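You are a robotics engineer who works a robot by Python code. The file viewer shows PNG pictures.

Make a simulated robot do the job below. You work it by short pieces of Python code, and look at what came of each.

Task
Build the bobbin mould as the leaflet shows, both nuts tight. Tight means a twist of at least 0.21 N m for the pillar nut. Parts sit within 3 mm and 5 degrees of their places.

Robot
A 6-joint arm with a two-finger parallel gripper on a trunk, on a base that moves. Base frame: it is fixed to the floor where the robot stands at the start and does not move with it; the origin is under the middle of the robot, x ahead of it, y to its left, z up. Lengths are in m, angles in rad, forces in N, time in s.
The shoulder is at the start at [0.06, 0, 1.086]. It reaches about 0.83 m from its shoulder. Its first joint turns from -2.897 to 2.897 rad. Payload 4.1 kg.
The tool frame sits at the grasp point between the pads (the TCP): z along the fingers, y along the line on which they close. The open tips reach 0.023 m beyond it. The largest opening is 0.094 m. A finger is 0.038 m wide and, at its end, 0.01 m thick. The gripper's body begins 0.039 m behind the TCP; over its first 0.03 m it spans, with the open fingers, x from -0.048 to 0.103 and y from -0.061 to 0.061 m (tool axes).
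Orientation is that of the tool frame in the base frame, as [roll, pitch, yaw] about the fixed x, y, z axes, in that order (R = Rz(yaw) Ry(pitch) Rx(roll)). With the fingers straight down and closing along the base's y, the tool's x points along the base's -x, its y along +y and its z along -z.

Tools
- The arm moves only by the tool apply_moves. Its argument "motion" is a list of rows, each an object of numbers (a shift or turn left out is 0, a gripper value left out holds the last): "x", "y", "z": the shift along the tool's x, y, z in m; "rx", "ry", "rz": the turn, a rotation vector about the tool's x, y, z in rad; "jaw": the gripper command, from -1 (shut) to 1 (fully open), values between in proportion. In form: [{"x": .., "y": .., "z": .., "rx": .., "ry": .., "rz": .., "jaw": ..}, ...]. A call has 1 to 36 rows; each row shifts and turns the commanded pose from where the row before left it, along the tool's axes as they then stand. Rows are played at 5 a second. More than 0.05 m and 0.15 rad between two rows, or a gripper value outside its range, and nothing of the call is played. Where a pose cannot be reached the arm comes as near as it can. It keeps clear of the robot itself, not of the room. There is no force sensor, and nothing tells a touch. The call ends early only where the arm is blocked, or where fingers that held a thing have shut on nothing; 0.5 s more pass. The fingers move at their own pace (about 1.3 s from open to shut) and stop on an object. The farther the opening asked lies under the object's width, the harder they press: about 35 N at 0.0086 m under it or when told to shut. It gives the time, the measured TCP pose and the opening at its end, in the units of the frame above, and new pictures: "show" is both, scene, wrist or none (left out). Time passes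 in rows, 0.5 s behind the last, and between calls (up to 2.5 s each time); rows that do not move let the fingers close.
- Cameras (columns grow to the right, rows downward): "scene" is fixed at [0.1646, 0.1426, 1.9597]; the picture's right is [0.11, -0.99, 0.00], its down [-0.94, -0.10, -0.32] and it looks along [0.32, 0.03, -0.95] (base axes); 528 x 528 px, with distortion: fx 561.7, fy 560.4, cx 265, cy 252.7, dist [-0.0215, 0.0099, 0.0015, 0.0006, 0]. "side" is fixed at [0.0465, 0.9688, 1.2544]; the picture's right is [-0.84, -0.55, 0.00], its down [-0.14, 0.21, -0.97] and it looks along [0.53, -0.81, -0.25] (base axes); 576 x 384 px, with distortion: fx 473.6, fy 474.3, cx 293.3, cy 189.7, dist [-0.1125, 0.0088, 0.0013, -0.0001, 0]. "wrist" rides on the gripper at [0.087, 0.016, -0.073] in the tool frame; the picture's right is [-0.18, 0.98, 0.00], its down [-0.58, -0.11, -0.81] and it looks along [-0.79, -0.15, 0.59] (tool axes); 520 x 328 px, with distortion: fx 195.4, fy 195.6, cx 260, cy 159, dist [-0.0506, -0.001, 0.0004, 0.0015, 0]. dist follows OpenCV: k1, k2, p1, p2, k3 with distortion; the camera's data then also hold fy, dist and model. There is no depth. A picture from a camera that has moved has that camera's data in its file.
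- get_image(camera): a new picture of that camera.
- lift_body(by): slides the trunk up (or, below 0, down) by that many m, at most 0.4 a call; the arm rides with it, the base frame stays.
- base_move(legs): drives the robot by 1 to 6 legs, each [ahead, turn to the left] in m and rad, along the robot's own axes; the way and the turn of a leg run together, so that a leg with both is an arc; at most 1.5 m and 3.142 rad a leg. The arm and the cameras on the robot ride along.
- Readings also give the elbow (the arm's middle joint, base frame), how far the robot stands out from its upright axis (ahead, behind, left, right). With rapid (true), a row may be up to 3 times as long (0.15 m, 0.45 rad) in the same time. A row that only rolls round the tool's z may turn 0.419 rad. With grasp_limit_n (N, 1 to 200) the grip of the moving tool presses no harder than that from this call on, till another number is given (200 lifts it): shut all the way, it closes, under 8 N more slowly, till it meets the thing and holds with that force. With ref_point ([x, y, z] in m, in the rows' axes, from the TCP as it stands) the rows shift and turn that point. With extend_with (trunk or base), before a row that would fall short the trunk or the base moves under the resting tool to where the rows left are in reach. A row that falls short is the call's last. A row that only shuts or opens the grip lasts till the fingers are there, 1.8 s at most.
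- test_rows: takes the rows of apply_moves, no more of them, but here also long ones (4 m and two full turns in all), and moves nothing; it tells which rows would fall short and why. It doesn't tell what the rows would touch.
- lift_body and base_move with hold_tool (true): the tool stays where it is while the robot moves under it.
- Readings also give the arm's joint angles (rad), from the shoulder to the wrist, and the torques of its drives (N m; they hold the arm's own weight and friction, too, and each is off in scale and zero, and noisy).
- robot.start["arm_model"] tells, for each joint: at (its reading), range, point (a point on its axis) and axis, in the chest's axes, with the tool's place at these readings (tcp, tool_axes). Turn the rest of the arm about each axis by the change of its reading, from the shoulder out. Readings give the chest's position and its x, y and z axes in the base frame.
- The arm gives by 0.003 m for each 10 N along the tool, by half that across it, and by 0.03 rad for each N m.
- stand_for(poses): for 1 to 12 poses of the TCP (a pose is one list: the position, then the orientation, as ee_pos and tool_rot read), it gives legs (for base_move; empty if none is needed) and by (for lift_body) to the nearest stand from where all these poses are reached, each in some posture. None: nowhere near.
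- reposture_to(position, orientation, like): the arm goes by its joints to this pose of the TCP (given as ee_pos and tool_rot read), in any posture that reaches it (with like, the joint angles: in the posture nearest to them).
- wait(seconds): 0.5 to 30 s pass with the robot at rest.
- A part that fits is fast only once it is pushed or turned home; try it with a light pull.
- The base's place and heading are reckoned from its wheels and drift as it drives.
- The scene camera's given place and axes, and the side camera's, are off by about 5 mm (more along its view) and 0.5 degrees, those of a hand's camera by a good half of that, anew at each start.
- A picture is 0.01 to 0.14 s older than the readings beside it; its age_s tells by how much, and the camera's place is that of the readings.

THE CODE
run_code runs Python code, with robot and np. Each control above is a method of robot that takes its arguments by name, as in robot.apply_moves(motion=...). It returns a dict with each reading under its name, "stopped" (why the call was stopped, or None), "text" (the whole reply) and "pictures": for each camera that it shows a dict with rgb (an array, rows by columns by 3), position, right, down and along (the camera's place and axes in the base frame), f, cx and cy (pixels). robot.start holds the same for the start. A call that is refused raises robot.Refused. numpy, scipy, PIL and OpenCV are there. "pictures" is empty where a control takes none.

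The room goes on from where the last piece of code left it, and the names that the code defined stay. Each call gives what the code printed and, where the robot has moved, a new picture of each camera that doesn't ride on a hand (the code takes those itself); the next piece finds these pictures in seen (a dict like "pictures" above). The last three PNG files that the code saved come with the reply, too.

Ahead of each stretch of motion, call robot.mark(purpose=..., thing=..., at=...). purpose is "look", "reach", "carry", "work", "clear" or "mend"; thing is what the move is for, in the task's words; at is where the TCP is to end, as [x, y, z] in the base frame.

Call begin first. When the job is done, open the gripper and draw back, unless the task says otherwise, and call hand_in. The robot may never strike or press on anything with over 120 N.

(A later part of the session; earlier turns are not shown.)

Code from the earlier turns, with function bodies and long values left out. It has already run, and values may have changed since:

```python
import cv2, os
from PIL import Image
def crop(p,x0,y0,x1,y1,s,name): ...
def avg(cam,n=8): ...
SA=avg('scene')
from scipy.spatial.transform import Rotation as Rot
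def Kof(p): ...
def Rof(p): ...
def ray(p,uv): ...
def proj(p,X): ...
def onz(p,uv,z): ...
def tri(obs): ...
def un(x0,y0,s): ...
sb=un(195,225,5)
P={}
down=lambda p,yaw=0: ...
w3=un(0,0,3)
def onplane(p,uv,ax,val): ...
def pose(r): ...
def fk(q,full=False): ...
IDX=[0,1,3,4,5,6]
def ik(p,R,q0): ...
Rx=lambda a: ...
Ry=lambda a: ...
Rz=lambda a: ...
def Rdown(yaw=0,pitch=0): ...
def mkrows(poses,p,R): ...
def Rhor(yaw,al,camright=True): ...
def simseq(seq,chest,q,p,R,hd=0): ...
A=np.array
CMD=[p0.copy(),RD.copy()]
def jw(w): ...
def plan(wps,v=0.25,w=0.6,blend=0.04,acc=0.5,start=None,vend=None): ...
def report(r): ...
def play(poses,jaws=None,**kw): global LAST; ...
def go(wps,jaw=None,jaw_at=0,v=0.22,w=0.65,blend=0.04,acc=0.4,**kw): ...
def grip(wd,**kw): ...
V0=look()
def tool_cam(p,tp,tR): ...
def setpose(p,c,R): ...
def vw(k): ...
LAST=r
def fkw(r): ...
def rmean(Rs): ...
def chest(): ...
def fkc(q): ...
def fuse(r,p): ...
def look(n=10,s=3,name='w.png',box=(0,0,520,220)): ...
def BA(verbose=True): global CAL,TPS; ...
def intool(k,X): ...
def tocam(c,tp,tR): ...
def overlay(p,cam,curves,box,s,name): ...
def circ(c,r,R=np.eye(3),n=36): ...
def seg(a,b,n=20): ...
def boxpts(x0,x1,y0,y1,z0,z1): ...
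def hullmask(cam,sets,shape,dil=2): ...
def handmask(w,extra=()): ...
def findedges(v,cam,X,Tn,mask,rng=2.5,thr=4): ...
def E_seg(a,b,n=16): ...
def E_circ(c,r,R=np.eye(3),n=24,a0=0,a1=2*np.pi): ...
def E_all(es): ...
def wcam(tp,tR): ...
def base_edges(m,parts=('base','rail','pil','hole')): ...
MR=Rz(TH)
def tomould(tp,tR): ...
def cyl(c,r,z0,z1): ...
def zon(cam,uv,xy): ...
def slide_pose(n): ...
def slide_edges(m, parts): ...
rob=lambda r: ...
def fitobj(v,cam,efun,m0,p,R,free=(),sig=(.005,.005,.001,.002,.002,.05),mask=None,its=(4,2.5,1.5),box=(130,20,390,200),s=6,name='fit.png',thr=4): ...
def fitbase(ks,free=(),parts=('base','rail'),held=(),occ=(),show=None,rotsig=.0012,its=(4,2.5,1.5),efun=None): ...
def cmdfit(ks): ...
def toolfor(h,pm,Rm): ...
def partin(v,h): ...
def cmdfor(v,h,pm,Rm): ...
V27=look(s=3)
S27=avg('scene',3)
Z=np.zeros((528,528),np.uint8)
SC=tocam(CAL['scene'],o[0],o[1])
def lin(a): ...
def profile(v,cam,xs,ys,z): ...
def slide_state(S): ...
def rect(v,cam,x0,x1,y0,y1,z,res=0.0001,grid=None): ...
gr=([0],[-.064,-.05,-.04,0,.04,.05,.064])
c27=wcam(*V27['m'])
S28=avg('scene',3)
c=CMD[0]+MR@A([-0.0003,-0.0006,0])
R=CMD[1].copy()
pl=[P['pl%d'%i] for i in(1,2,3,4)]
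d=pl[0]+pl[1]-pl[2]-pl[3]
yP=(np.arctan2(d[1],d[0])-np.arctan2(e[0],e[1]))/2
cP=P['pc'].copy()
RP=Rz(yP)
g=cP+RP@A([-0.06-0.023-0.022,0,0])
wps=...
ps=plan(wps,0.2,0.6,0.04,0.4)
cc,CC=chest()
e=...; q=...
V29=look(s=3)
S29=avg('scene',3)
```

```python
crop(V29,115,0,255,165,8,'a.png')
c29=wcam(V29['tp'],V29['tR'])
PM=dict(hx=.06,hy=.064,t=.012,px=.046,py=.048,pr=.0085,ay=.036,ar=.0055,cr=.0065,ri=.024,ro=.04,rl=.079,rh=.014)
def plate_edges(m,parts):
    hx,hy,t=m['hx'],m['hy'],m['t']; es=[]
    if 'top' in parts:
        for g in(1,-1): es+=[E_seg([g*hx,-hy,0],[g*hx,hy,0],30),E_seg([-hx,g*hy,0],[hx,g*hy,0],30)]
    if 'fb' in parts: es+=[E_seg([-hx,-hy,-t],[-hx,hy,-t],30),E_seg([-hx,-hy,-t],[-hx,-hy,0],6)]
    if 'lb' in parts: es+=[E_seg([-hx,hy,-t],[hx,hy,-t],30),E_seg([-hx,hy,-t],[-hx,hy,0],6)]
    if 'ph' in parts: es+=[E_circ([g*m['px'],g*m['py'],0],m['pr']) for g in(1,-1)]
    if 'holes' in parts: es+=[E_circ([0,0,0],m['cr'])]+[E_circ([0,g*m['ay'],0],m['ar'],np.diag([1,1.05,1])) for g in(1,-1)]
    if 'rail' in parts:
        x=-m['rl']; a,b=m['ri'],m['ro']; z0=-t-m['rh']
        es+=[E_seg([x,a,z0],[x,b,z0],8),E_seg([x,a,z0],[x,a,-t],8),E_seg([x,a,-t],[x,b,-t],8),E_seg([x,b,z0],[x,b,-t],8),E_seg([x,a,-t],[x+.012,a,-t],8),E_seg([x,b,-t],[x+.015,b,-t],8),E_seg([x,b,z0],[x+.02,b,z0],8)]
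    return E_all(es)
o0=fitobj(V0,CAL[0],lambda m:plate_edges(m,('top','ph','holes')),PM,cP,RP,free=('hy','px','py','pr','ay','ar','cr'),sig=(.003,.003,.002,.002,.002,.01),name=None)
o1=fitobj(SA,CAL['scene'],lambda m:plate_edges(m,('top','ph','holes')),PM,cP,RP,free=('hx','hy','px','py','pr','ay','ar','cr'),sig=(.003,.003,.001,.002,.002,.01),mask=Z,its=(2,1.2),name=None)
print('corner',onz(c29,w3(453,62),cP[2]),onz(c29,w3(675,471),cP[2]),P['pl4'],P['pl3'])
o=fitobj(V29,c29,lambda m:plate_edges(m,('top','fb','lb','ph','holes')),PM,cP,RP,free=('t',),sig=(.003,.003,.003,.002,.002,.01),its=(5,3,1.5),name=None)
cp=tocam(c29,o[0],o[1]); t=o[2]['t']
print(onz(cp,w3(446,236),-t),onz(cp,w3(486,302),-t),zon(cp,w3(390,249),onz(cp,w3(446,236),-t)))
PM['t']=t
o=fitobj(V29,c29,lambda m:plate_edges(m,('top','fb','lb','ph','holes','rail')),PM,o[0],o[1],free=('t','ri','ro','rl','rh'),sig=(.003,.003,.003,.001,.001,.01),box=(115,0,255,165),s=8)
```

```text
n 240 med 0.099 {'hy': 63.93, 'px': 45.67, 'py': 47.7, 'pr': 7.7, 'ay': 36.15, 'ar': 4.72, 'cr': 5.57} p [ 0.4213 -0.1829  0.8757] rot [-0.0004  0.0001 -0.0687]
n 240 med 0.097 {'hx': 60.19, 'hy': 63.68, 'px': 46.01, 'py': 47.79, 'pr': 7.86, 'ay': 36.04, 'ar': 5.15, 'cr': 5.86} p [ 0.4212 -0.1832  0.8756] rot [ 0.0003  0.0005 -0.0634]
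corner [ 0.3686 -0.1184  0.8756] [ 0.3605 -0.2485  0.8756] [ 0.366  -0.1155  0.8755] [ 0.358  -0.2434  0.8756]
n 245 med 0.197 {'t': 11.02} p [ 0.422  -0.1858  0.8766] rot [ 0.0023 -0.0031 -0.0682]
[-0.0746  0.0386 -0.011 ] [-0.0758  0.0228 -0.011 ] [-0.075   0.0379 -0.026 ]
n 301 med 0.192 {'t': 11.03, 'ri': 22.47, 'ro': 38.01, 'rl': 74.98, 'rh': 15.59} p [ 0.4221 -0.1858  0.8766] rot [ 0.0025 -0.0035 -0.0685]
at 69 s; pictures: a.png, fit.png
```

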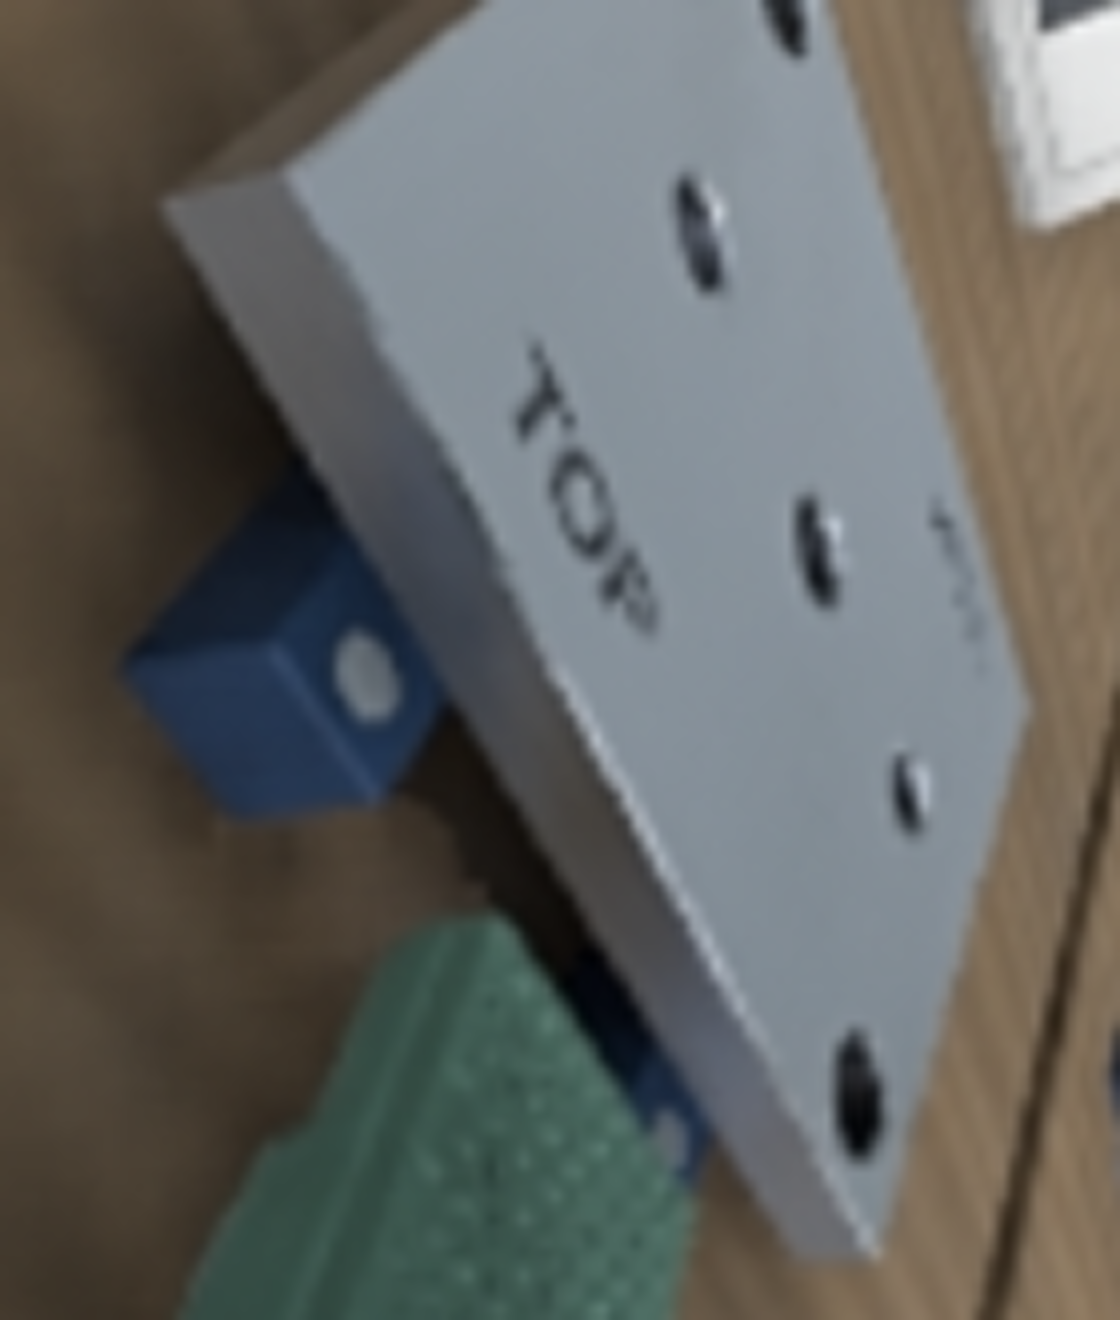

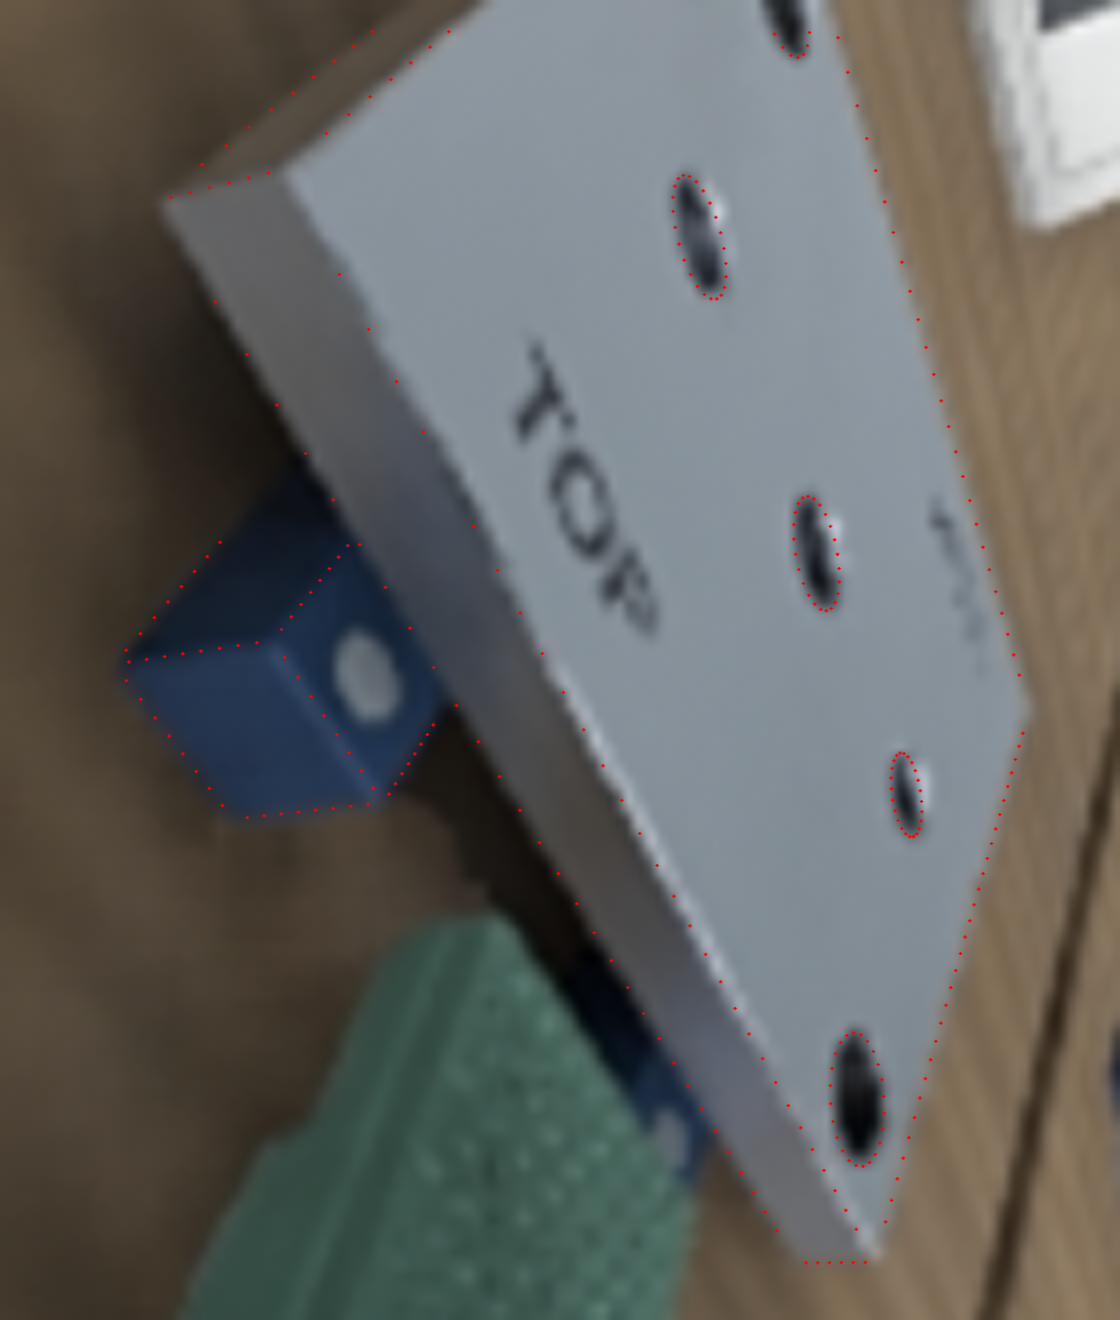

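```python
print('bars',[(o1[1].T@(onz(CAL['scene'],sb(*uv),0.8646)-o1[0])) for uv in[(1106,656),(1260,682),(1130,321),(1279,346)]])
PM.update(o[2]); PM.update(pr=.008,ar=.0052,cr=.006,hy=.0638); pP=o[0].copy(); yP=-0.0675; RP=Rz(yP)
def pose_plate(depth,hs,al):
    """open hand: lower finger 'depth' under the plate's edge, heel of its step hs above the bench"""
    R=Rhor(yP,al,False)
    tip=pP+RP@A([-0.06+depth,0,0]); p=tip-R@A([0,-0.047,0.023])
    p[2]=pP[2]-PM['t']-PM['rh']+hs-(R@A([0,-0.0607,0.001]))[2]
    return p,R
dP=V29['tp']-CMD[0]; dR=V29['tR']@CMD[1].T
def C(pr): return (pr[0]-dP,dR.T@pr[1])
r=go([(*C(pose_plate(-0.02,0.004,0.10)),0.05),(*C(pose_plate(-0.003,0.002,0.10)),0.03)],blend=0.005)
V30=look(s=3)
c30=wcam(V30['tp'],V30['tR'])
o=fitobj(V30,c30,lambda m:plate_edges(m,('top','fb','lb','ph','holes','rail')),PM,pP,RP,free=('t','rh'),sig=(.003,.003,.003,.0015,.0015,.01),box=(85,0,265,165),s=7)
```

```text
bars [array([-0.0676,  0.0298, -0.011 ]), array([-0.0681, -0.0303, -0.011 ]), array([ 0.0687,  0.0305, -0.011 ]), array([ 0.068 , -0.0299, -0.0109])]
t 70.1 pos [ 0.3404 -0.1787  0.912 ] meas-cmd mm [-0.9  1.8  1. ] rot mrad [ 1.5  2.9 -4.8] open 0.0934 stopped None
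  q [1.723, 1.26, 0.0, 1.114, 1.555, 1.445, -0.796] tq [0.59, -20.39, 0.03, -5.22, 0.95, 0.75, -0.02] chest [0.1031, 0.3935, 1.0852]
view 30 fused-cmd [-0.9  1.9  1.2] [ 0.6  3.5 -3.2] src [[-0.9, 1.8, 1.0], [-0.9, 2.0, 1.4], [-0.9, 2.0, 1.3]]
n 278 med 0.202 {'t': 11.0, 'rh': 15.47} p [ 0.4222 -0.1843  0.8765] rot [ 0.0013 -0.0021 -0.068 ]
at 70 s; pictures: scene, side, w.png, fit.png
```

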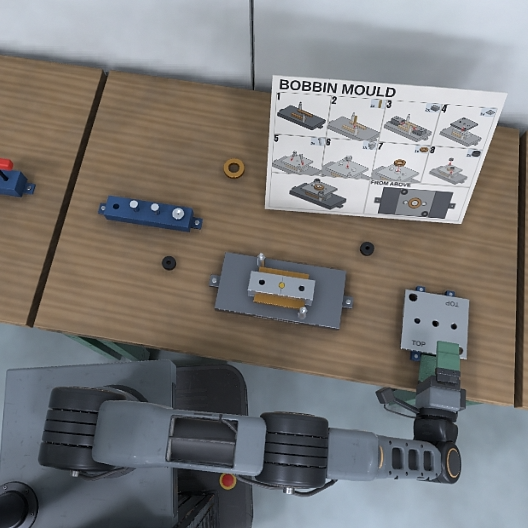

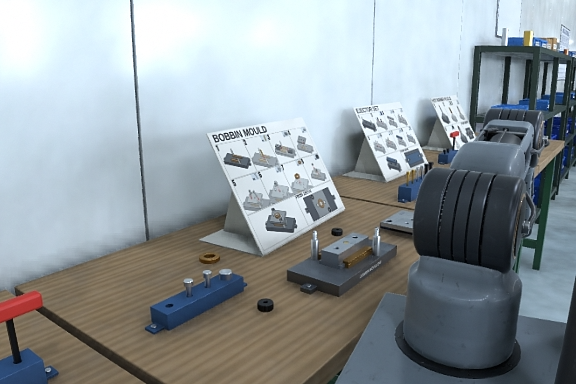

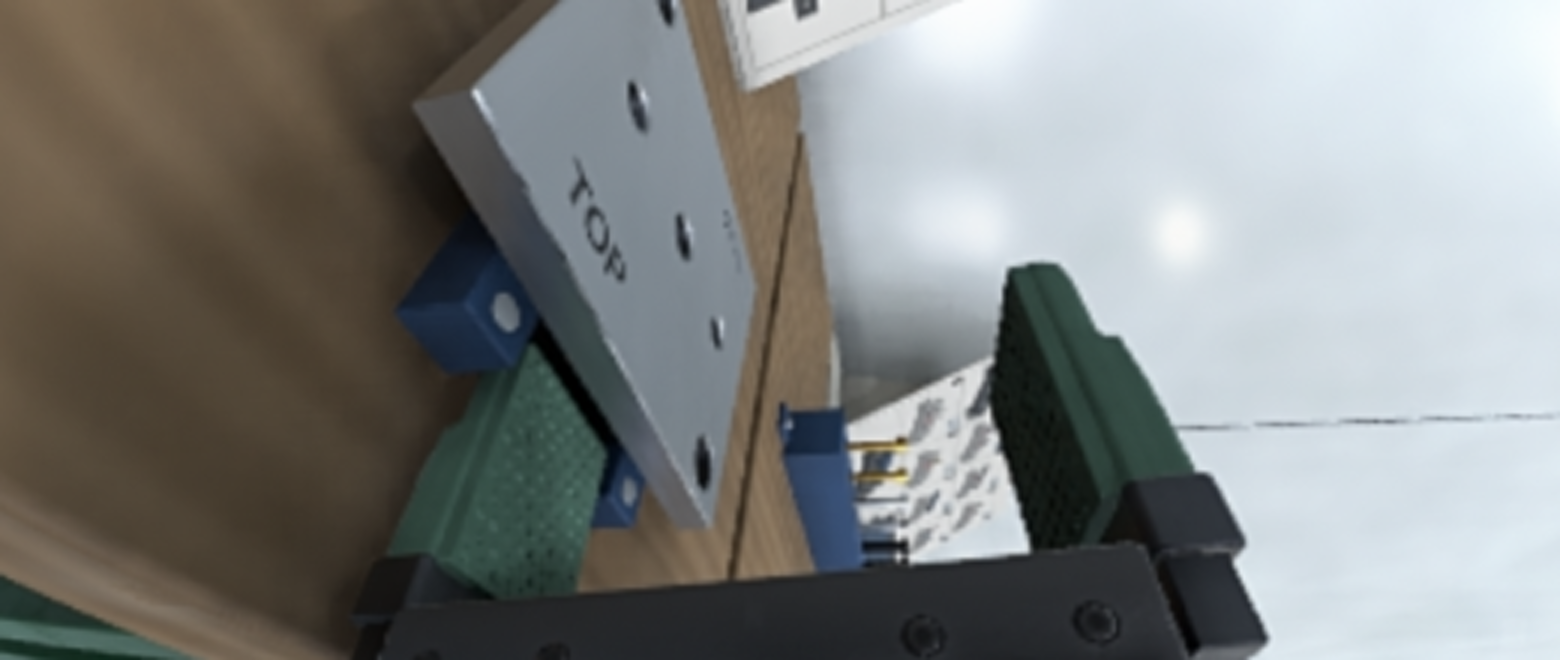

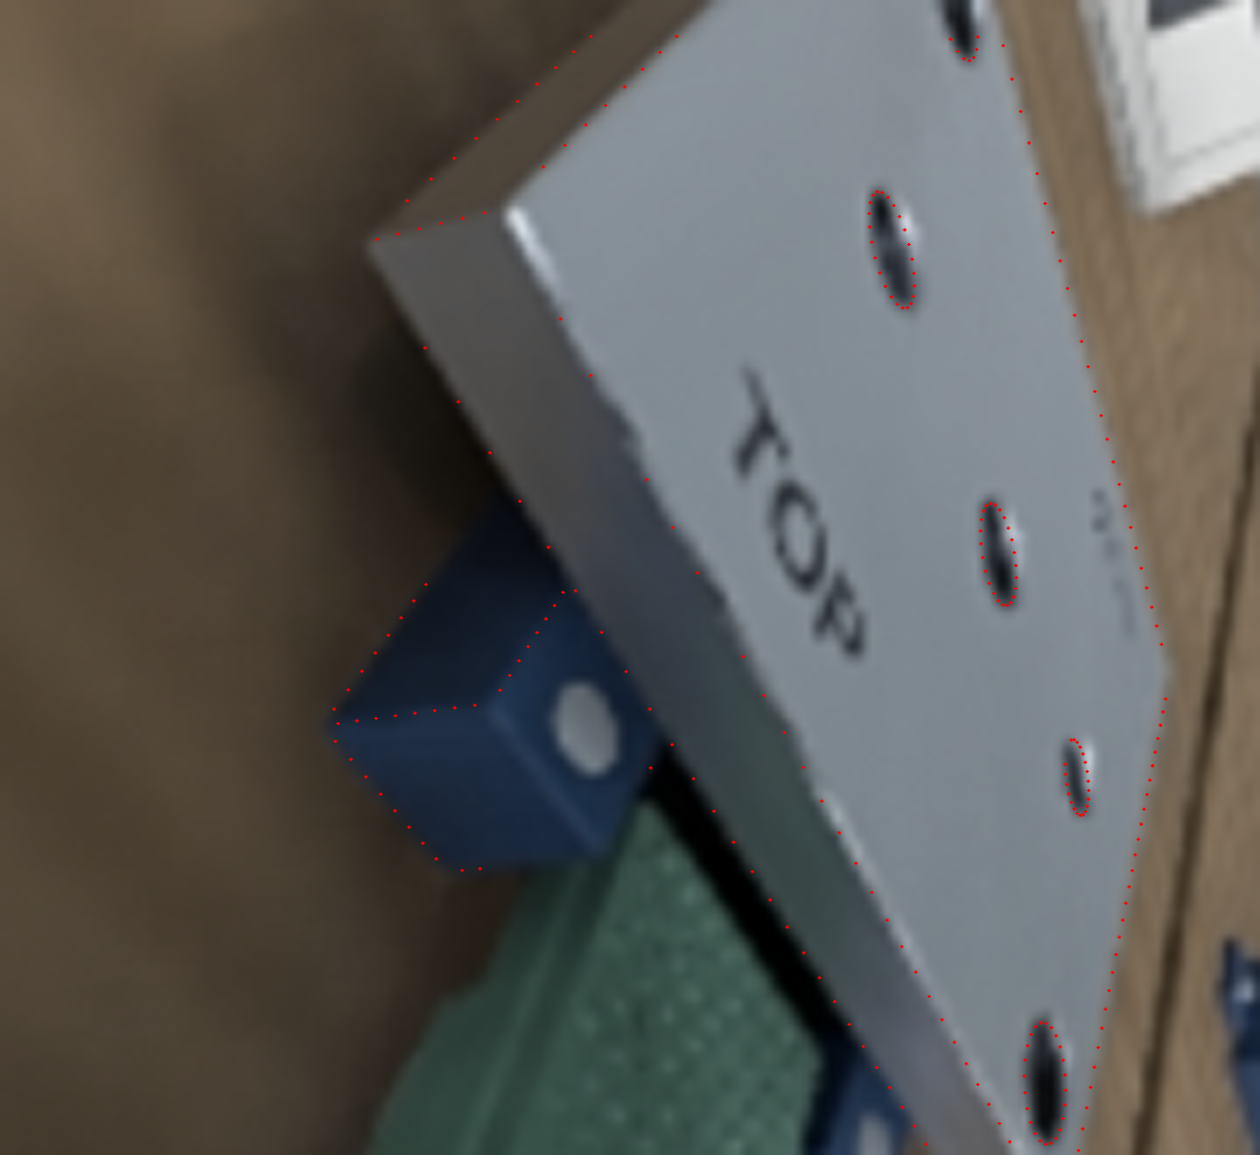

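```python
pP=o[0].copy(); dP=V30['tp']-CMD[0]; dR=V30['tR']@CMD[1].T
r=go([(*C(pose_plate(0.003,0.0005,0.09)),0.02),(*C(pose_plate(0.026,0.0004,0.07)),0.025)],blend=0.003)
V31=look(s=3)
c31=wcam(V31['tp'],V31['tR'])
o=fitobj(V31,c31,lambda m:plate_edges(m,('top','fb','lb','ph','holes','rail')),PM,pP,RP,free=('rl',),sig=(.003,.003,.003,.0015,.0015,.01),name=None)
print('edge in tool',V31['tR'].T@(o[0]+o[1]@A([-.06,0,-.011])-V31['tp']))
```

```text
t 71.9 pos [ 0.369  -0.1805  0.9116] meas-cmd mm [-0.5  2.1  1.9] rot mrad [-1.4  3.9 -5.5] open 0.0934 stopped None
  q [1.674, 1.286, 0.0, 1.079, 1.611, 1.435, -0.796] tq [0.65, -20.48, 0.18, -5.25, 0.92, 0.76, -0.01] chest [0.1031, 0.3935, 1.0852]
view 31 fused-cmd [-0.7  2.2  2. ] [-1.7  3.2 -4.8] src [[-0.5, 2.1, 1.9], [-1.1, 2.8, 1.5], [-0.6, 1.7, 2.7]]
n 248 med 0.19 {'rl': 75.08} p [ 0.4218 -0.1843  0.8774] rot [-0.0002 -0.0016 -0.0684]
edge in tool [-0.0002 -0.0458 -0.0036]
at 72 s; pictures: scene, side, w.png
```

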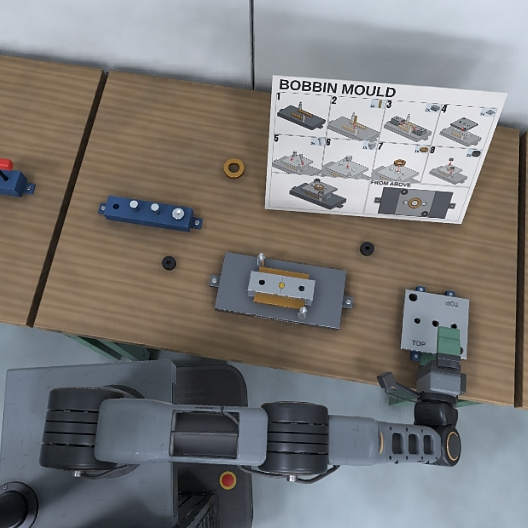

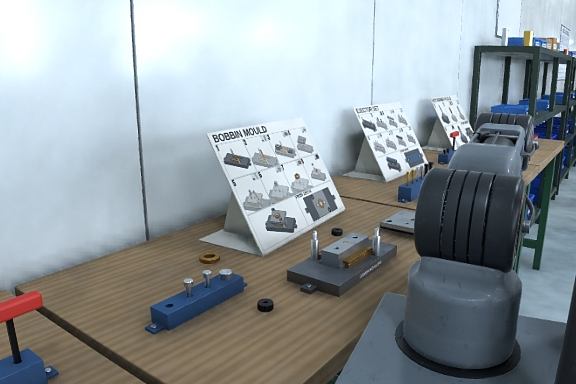

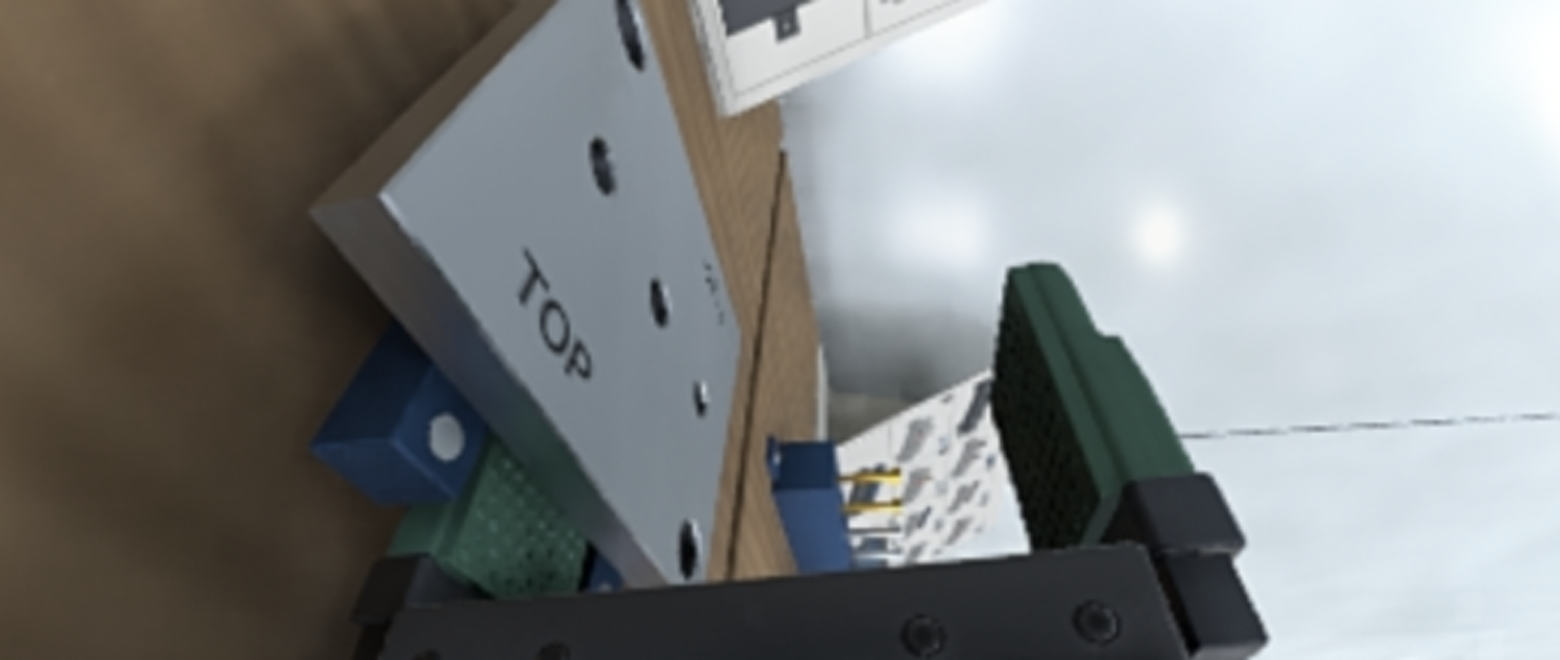

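```python
pP=o[0].copy(); dP=V31['tp']-CMD[0]; dR=V31['tR']@CMD[1].T
far=pP+RP@A([0.06,0,-0.011])
Re=Rhor(yP,0.22,False); pe=far+[0,0,0.002]-Re@A([0,-0.0055,0.1164]); print(pe,V31['tp'])
pe,Re=C((pe,Re)); c=CMD[0].copy(); R=CMD[1].copy(); rv=Rot.from_matrix(R.T@Re).as_rotvec()
sr=[0.01,0.04,0.15,0.35,0.6,0.8,0.95,1,1]; sp=[-0.03,-0.03,0.0,0.1,0.3,0.55,0.8,0.95,1]
ps=[(c+(pe-c)*A([a,a,b]),R@Rot.from_rotvec(rv*a).as_matrix()) for a,b in zip(sr,sp)]
r=play(ps+[ps[-1]],[-1]*10)
V32=look(s=3,box=(0,0,520,220)); S32=avg('scene',3); crop(S32,385,275,485,410,7,'a.png')
```

```text
[ 0.3696 -0.1808  0.8991] [ 0.3688 -0.1804  0.9117]
t 73.9 pos [ 0.3714 -0.1819  0.8972] meas-cmd mm [1.1 1.1 0.1] rot mrad [-5.6  5.6 -5.1] open 0.0122 stopped None
  q [1.665, 1.26, 0.0, 1.091, 1.504, 1.323, -0.763] tq [1.14, -23.91, 0.15, -7.58, 1.83, 1.88, 0.18] chest [0.1034, 0.3928, 1.0852]
view 32 fused-cmd [ 0.3  1.3 -0.2] [-6.5  4.  -4.7] src [[1.1, 1.1, 0.1], [-0.4, 1.6, -1.0], [0.1, 1.2, 0.4]]
at 74 s; pictures: scene, side, w.png, a.png
```

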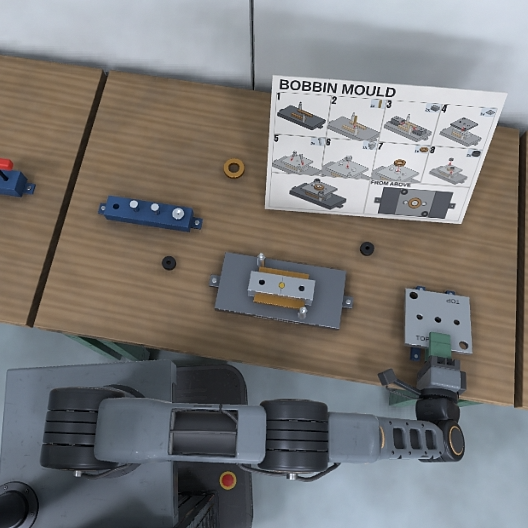

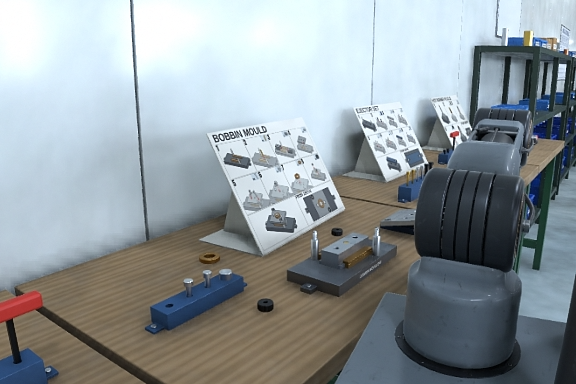

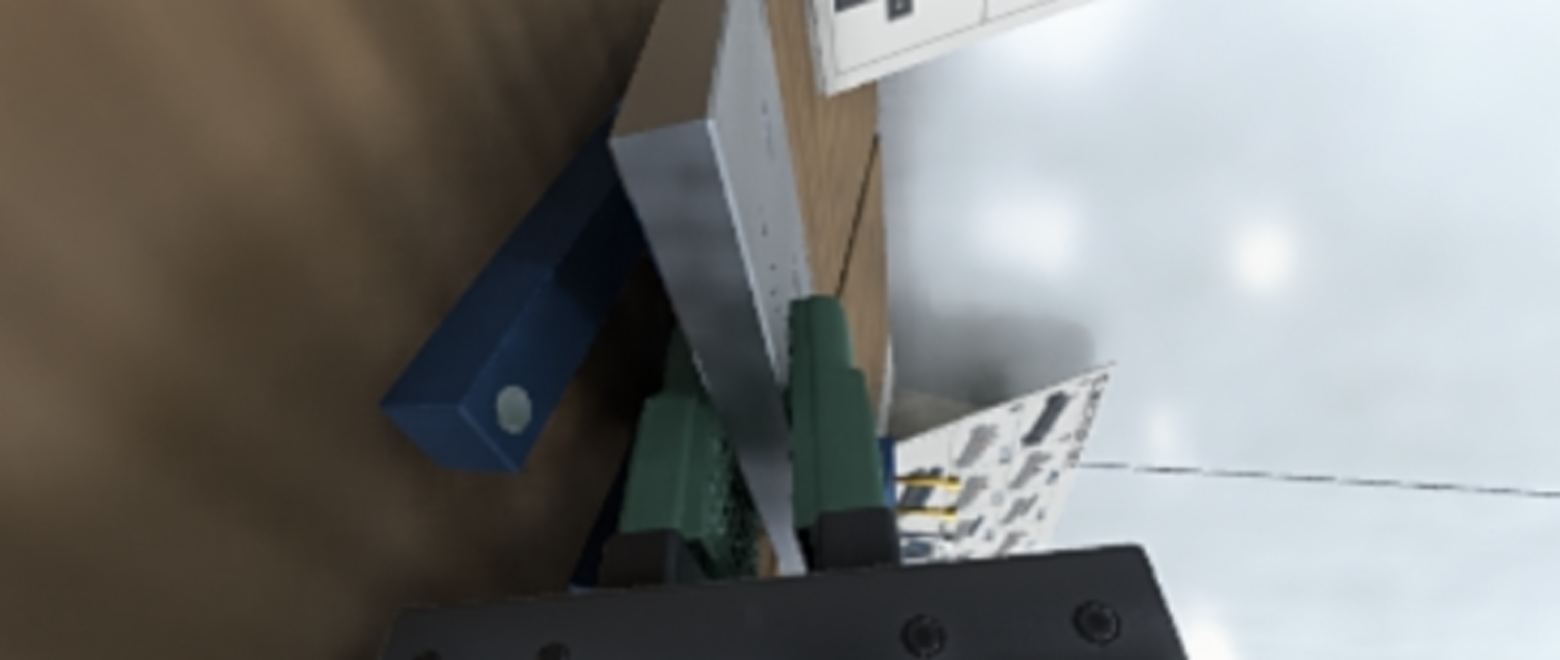

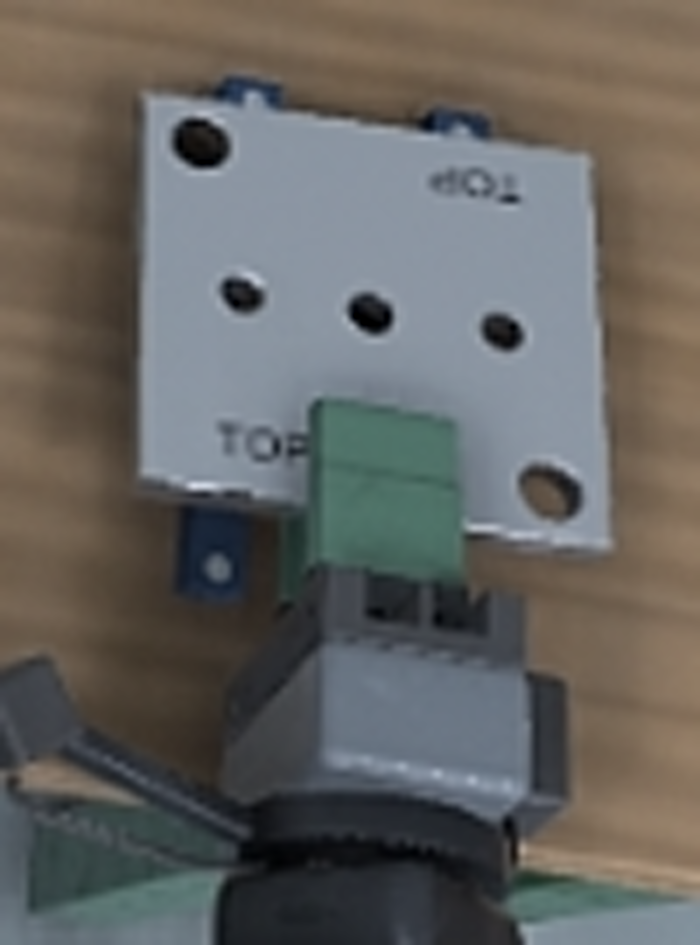

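```python
RPT=Rhor(0,0,False).T
def fitheld(v,h0,name=None):
    return fitobj(v,CAL['T'],lambda m:plate_edges(m,('top','fb','lb')),PM,*h0[:2],sig=(.003,.002,.004,.03,.03,.01),its=(8,5,3,1.5),box=(185,0,315,200),s=6,name=name)
hP=fitheld(V32,(A([0,0.0055,0.058]),RPT),'a.png'); print(Rot.from_matrix(hP[1]@RPT.T).as_rotvec())
robot.mark(purpose='carry',thing='top plate',at=[0.4035,0.128,0.909])
r=go([(CMD[0]+[0,0,0.022],dR.T@Rhor(yP,0.08,False),0.04)],w=0.2)
V33=look(s=3)
hP=fitheld(V33,hP,'fit.png'); print(Rot.from_matrix(hP[1]@RPT.T).as_rotvec())
```

```text
n 59 med 0.1 {} p [0.0004 0.0051 0.0566] rot [-1.8077 -1.5544  0.24  ]
[-0.0039  0.0159  0.0031]
t 75.9 pos [ 0.369  -0.1814  0.9214] meas-cmd mm [-1.3  1.6  2.3] rot mrad [-2.  -1.6 -2.1] open 0.0122 stopped None
  q [1.672, 1.26, 0.0, 1.096, 1.604, 1.433, -0.785] tq [0.66, -27.72, 0.23, -9.21, 3.12, 2.92, -0.01] chest [0.1016, 0.3902, 1.0856]
view 33 fused-cmd [-1.   1.9  2.5] [-3.3 -2.1 -1.7] src [[-1.3, 1.6, 2.3], [-1.5, 1.5, 2.5], [-0.2, 2.5, 2.7]]
n 59 med 0.166 {} p [0.0004 0.0049 0.0583] rot [-1.7659 -1.5477  0.1988]
[-0.0045  0.0227  0.0037]
at 76 s; pictures: scene, side, a.png, w.png, fit.png
```

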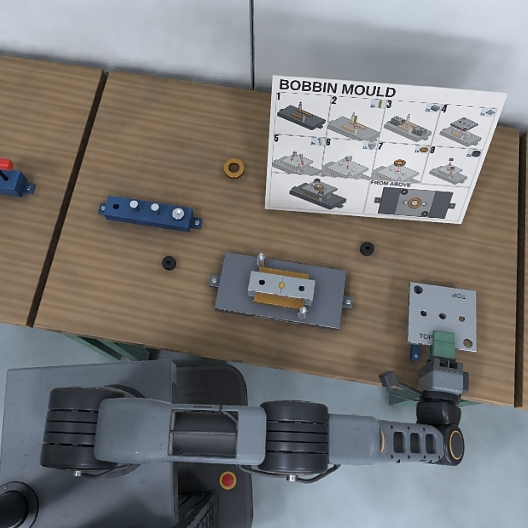

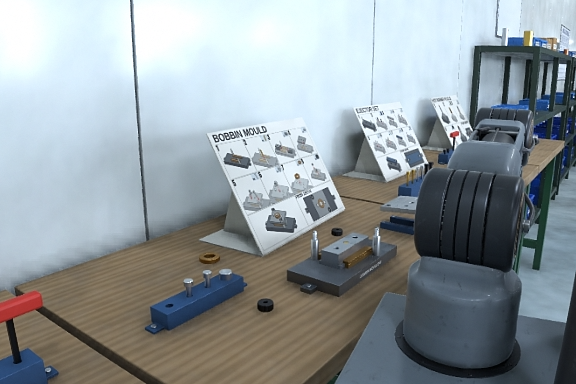

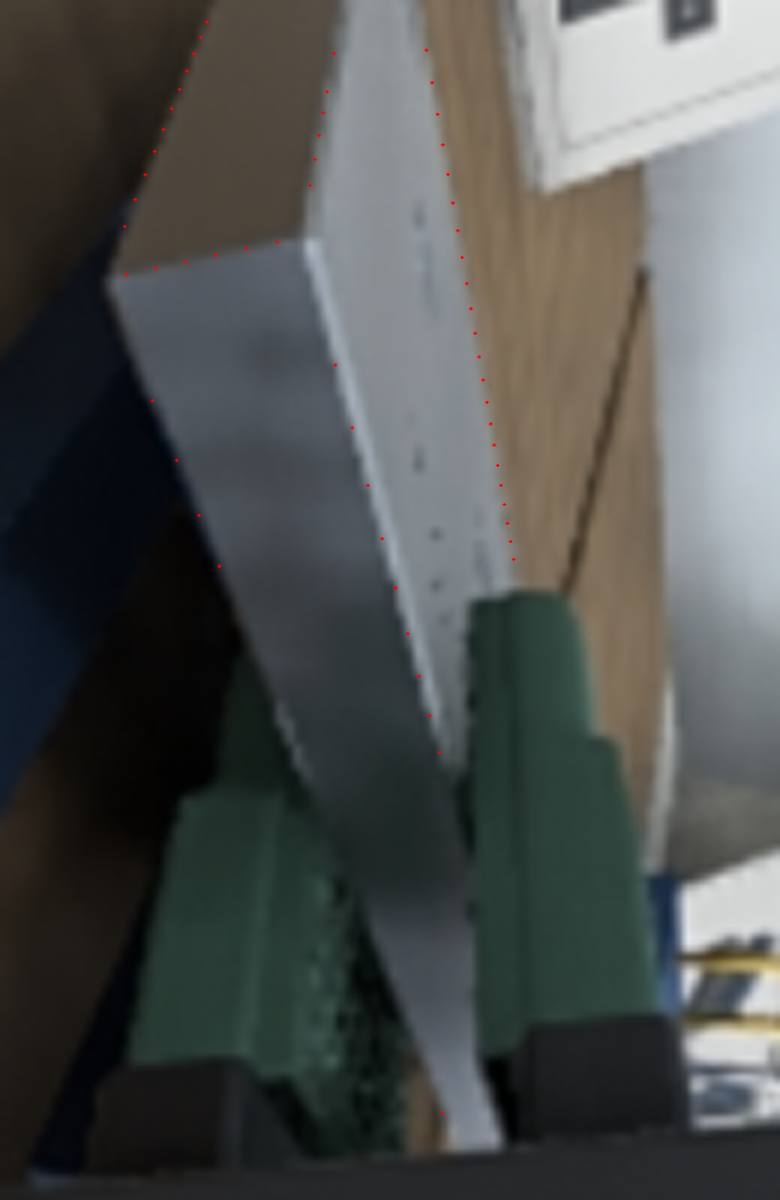

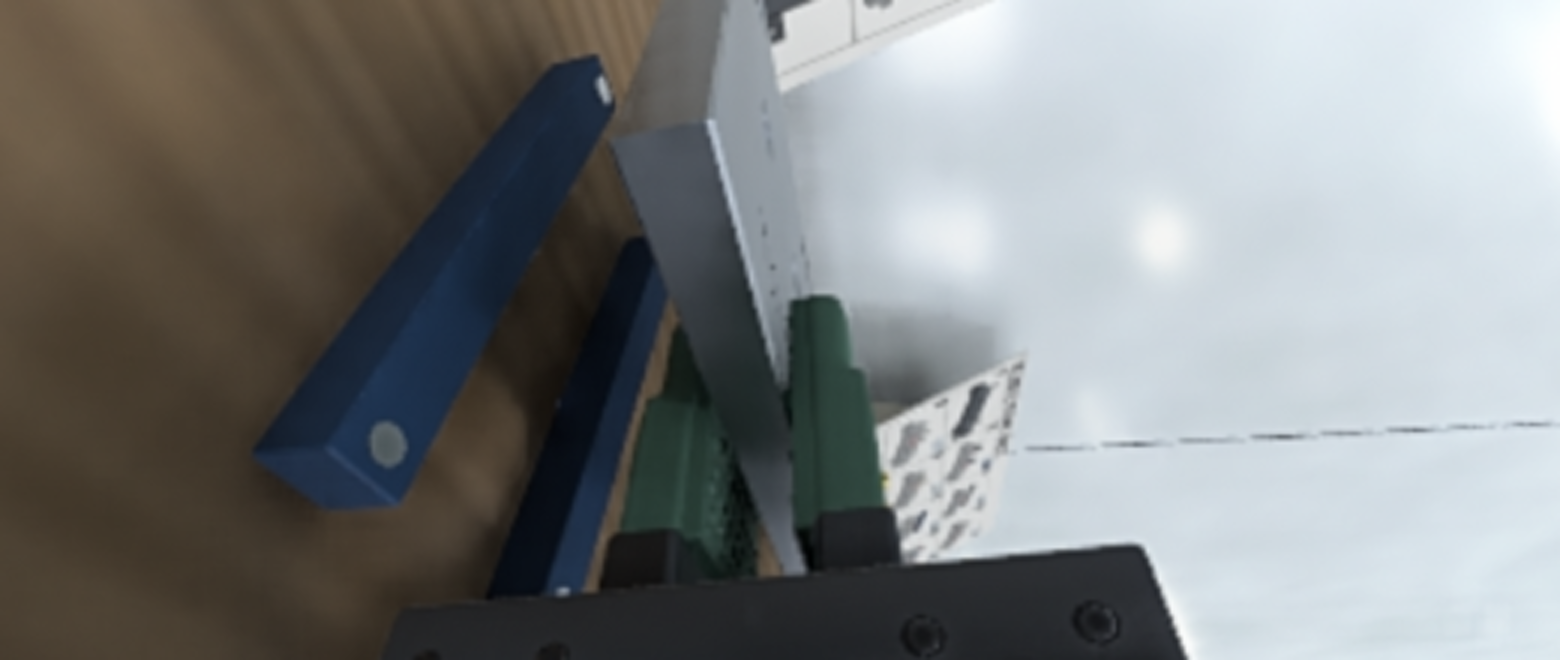

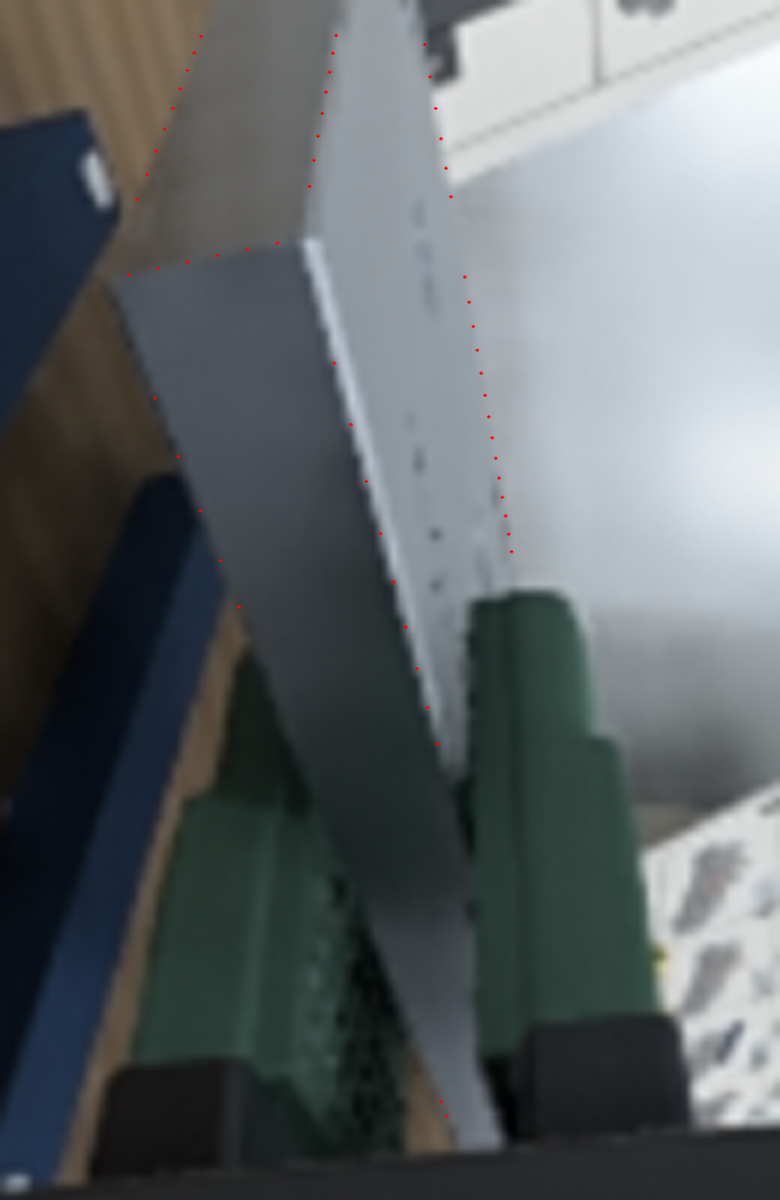

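```python
S33=avg('scene',3)
def scenemask(cam,tp,tR,w=0.012):
    h=w/2; s_=[boxpts(-.019,.019,h,h+.014,-.04,.023),boxpts(-.03,.03,-.05,.05,-.1,-.039),boxpts(.07,.105,0,.035,-.09,-.055)]
    return hullmask(cam,[b@tR.T+tp for b in s_],(528,528),1)
tp,tR=V33['tp'],V33['tR']
o=fitobj(S33,CAL['scene'],lambda m:plate_edges(m,('top','ph','holes')),PM,tp+tR@A([0,0.0055,0.0566]),tR@RPT,sig=(.003,.003,.0007,.003,.003,.03),mask=scenemask(CAL['scene'],tp,tR),its=(2,1.2),name=None)
print(tR.T@(o[0]-tp),Rot.from_matrix(tR.T@o[1]@RPT.T).as_rotvec())
yw=Rot.from_matrix(tR.T@o[1]@RPT.T).as_rotvec()[1]
hP=(A([0.0004,0.0052,0.0566]),Rot.from_rotvec([-0.001,yw,0.001]).as_matrix()@RPT)
g,Rg=toolfor(hP,[0,0,0.062+0.004+0.011],np.eye(3)); g=g-[0.001,0.001,0.001]
c=CMD[0].copy()
r=go([([c[0]+0.005,c[1]+0.04,0.956],Rg,0.06),([g[0],g[1]-0.004,0.956],Rg,0.12),(g,Rg,0.03)],blend=0.03,acc=0.15,w=0.2)
V34=look(s=3); S34=avg('scene',3); D34=avg('side',3)
crop(S34,235,240,335,340,10,'a.png'); crop(D34,290,205,410,295,10,'b.png')
```

```text
n 228 med 0.114 {} p [ 0.4266 -0.183   0.922 ] rot [ 0.0034  0.0767 -0.0455]
[0.0018 0.0047 0.0571] [0.002  0.019  0.0031]
t 80.3 pos [0.4041 0.1291 0.9445] meas-cmd mm [0.1 1.8 1.8] rot mrad [-3.6  4.5 -3.9] open 0.0122 stopped None
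  q [1.482, 0.778, 0.0, 2.409, 1.904, 1.581, -1.618] tq [0.42, -16.57, 0.12, -1.65, -0.14, 4.17, 0.01] chest [0.1036, 0.3926, 1.0859]
view 34 fused-cmd [-0.7  1.5  1.4] [-3.3  4.4 -2.9] src [[0.1, 1.8, 1.8], [-1.1, 1.1, 0.7], [-1.1, 1.6, 1.7]]
at 80 s; pictures: scene, side, w.png, a.png, b.png
```

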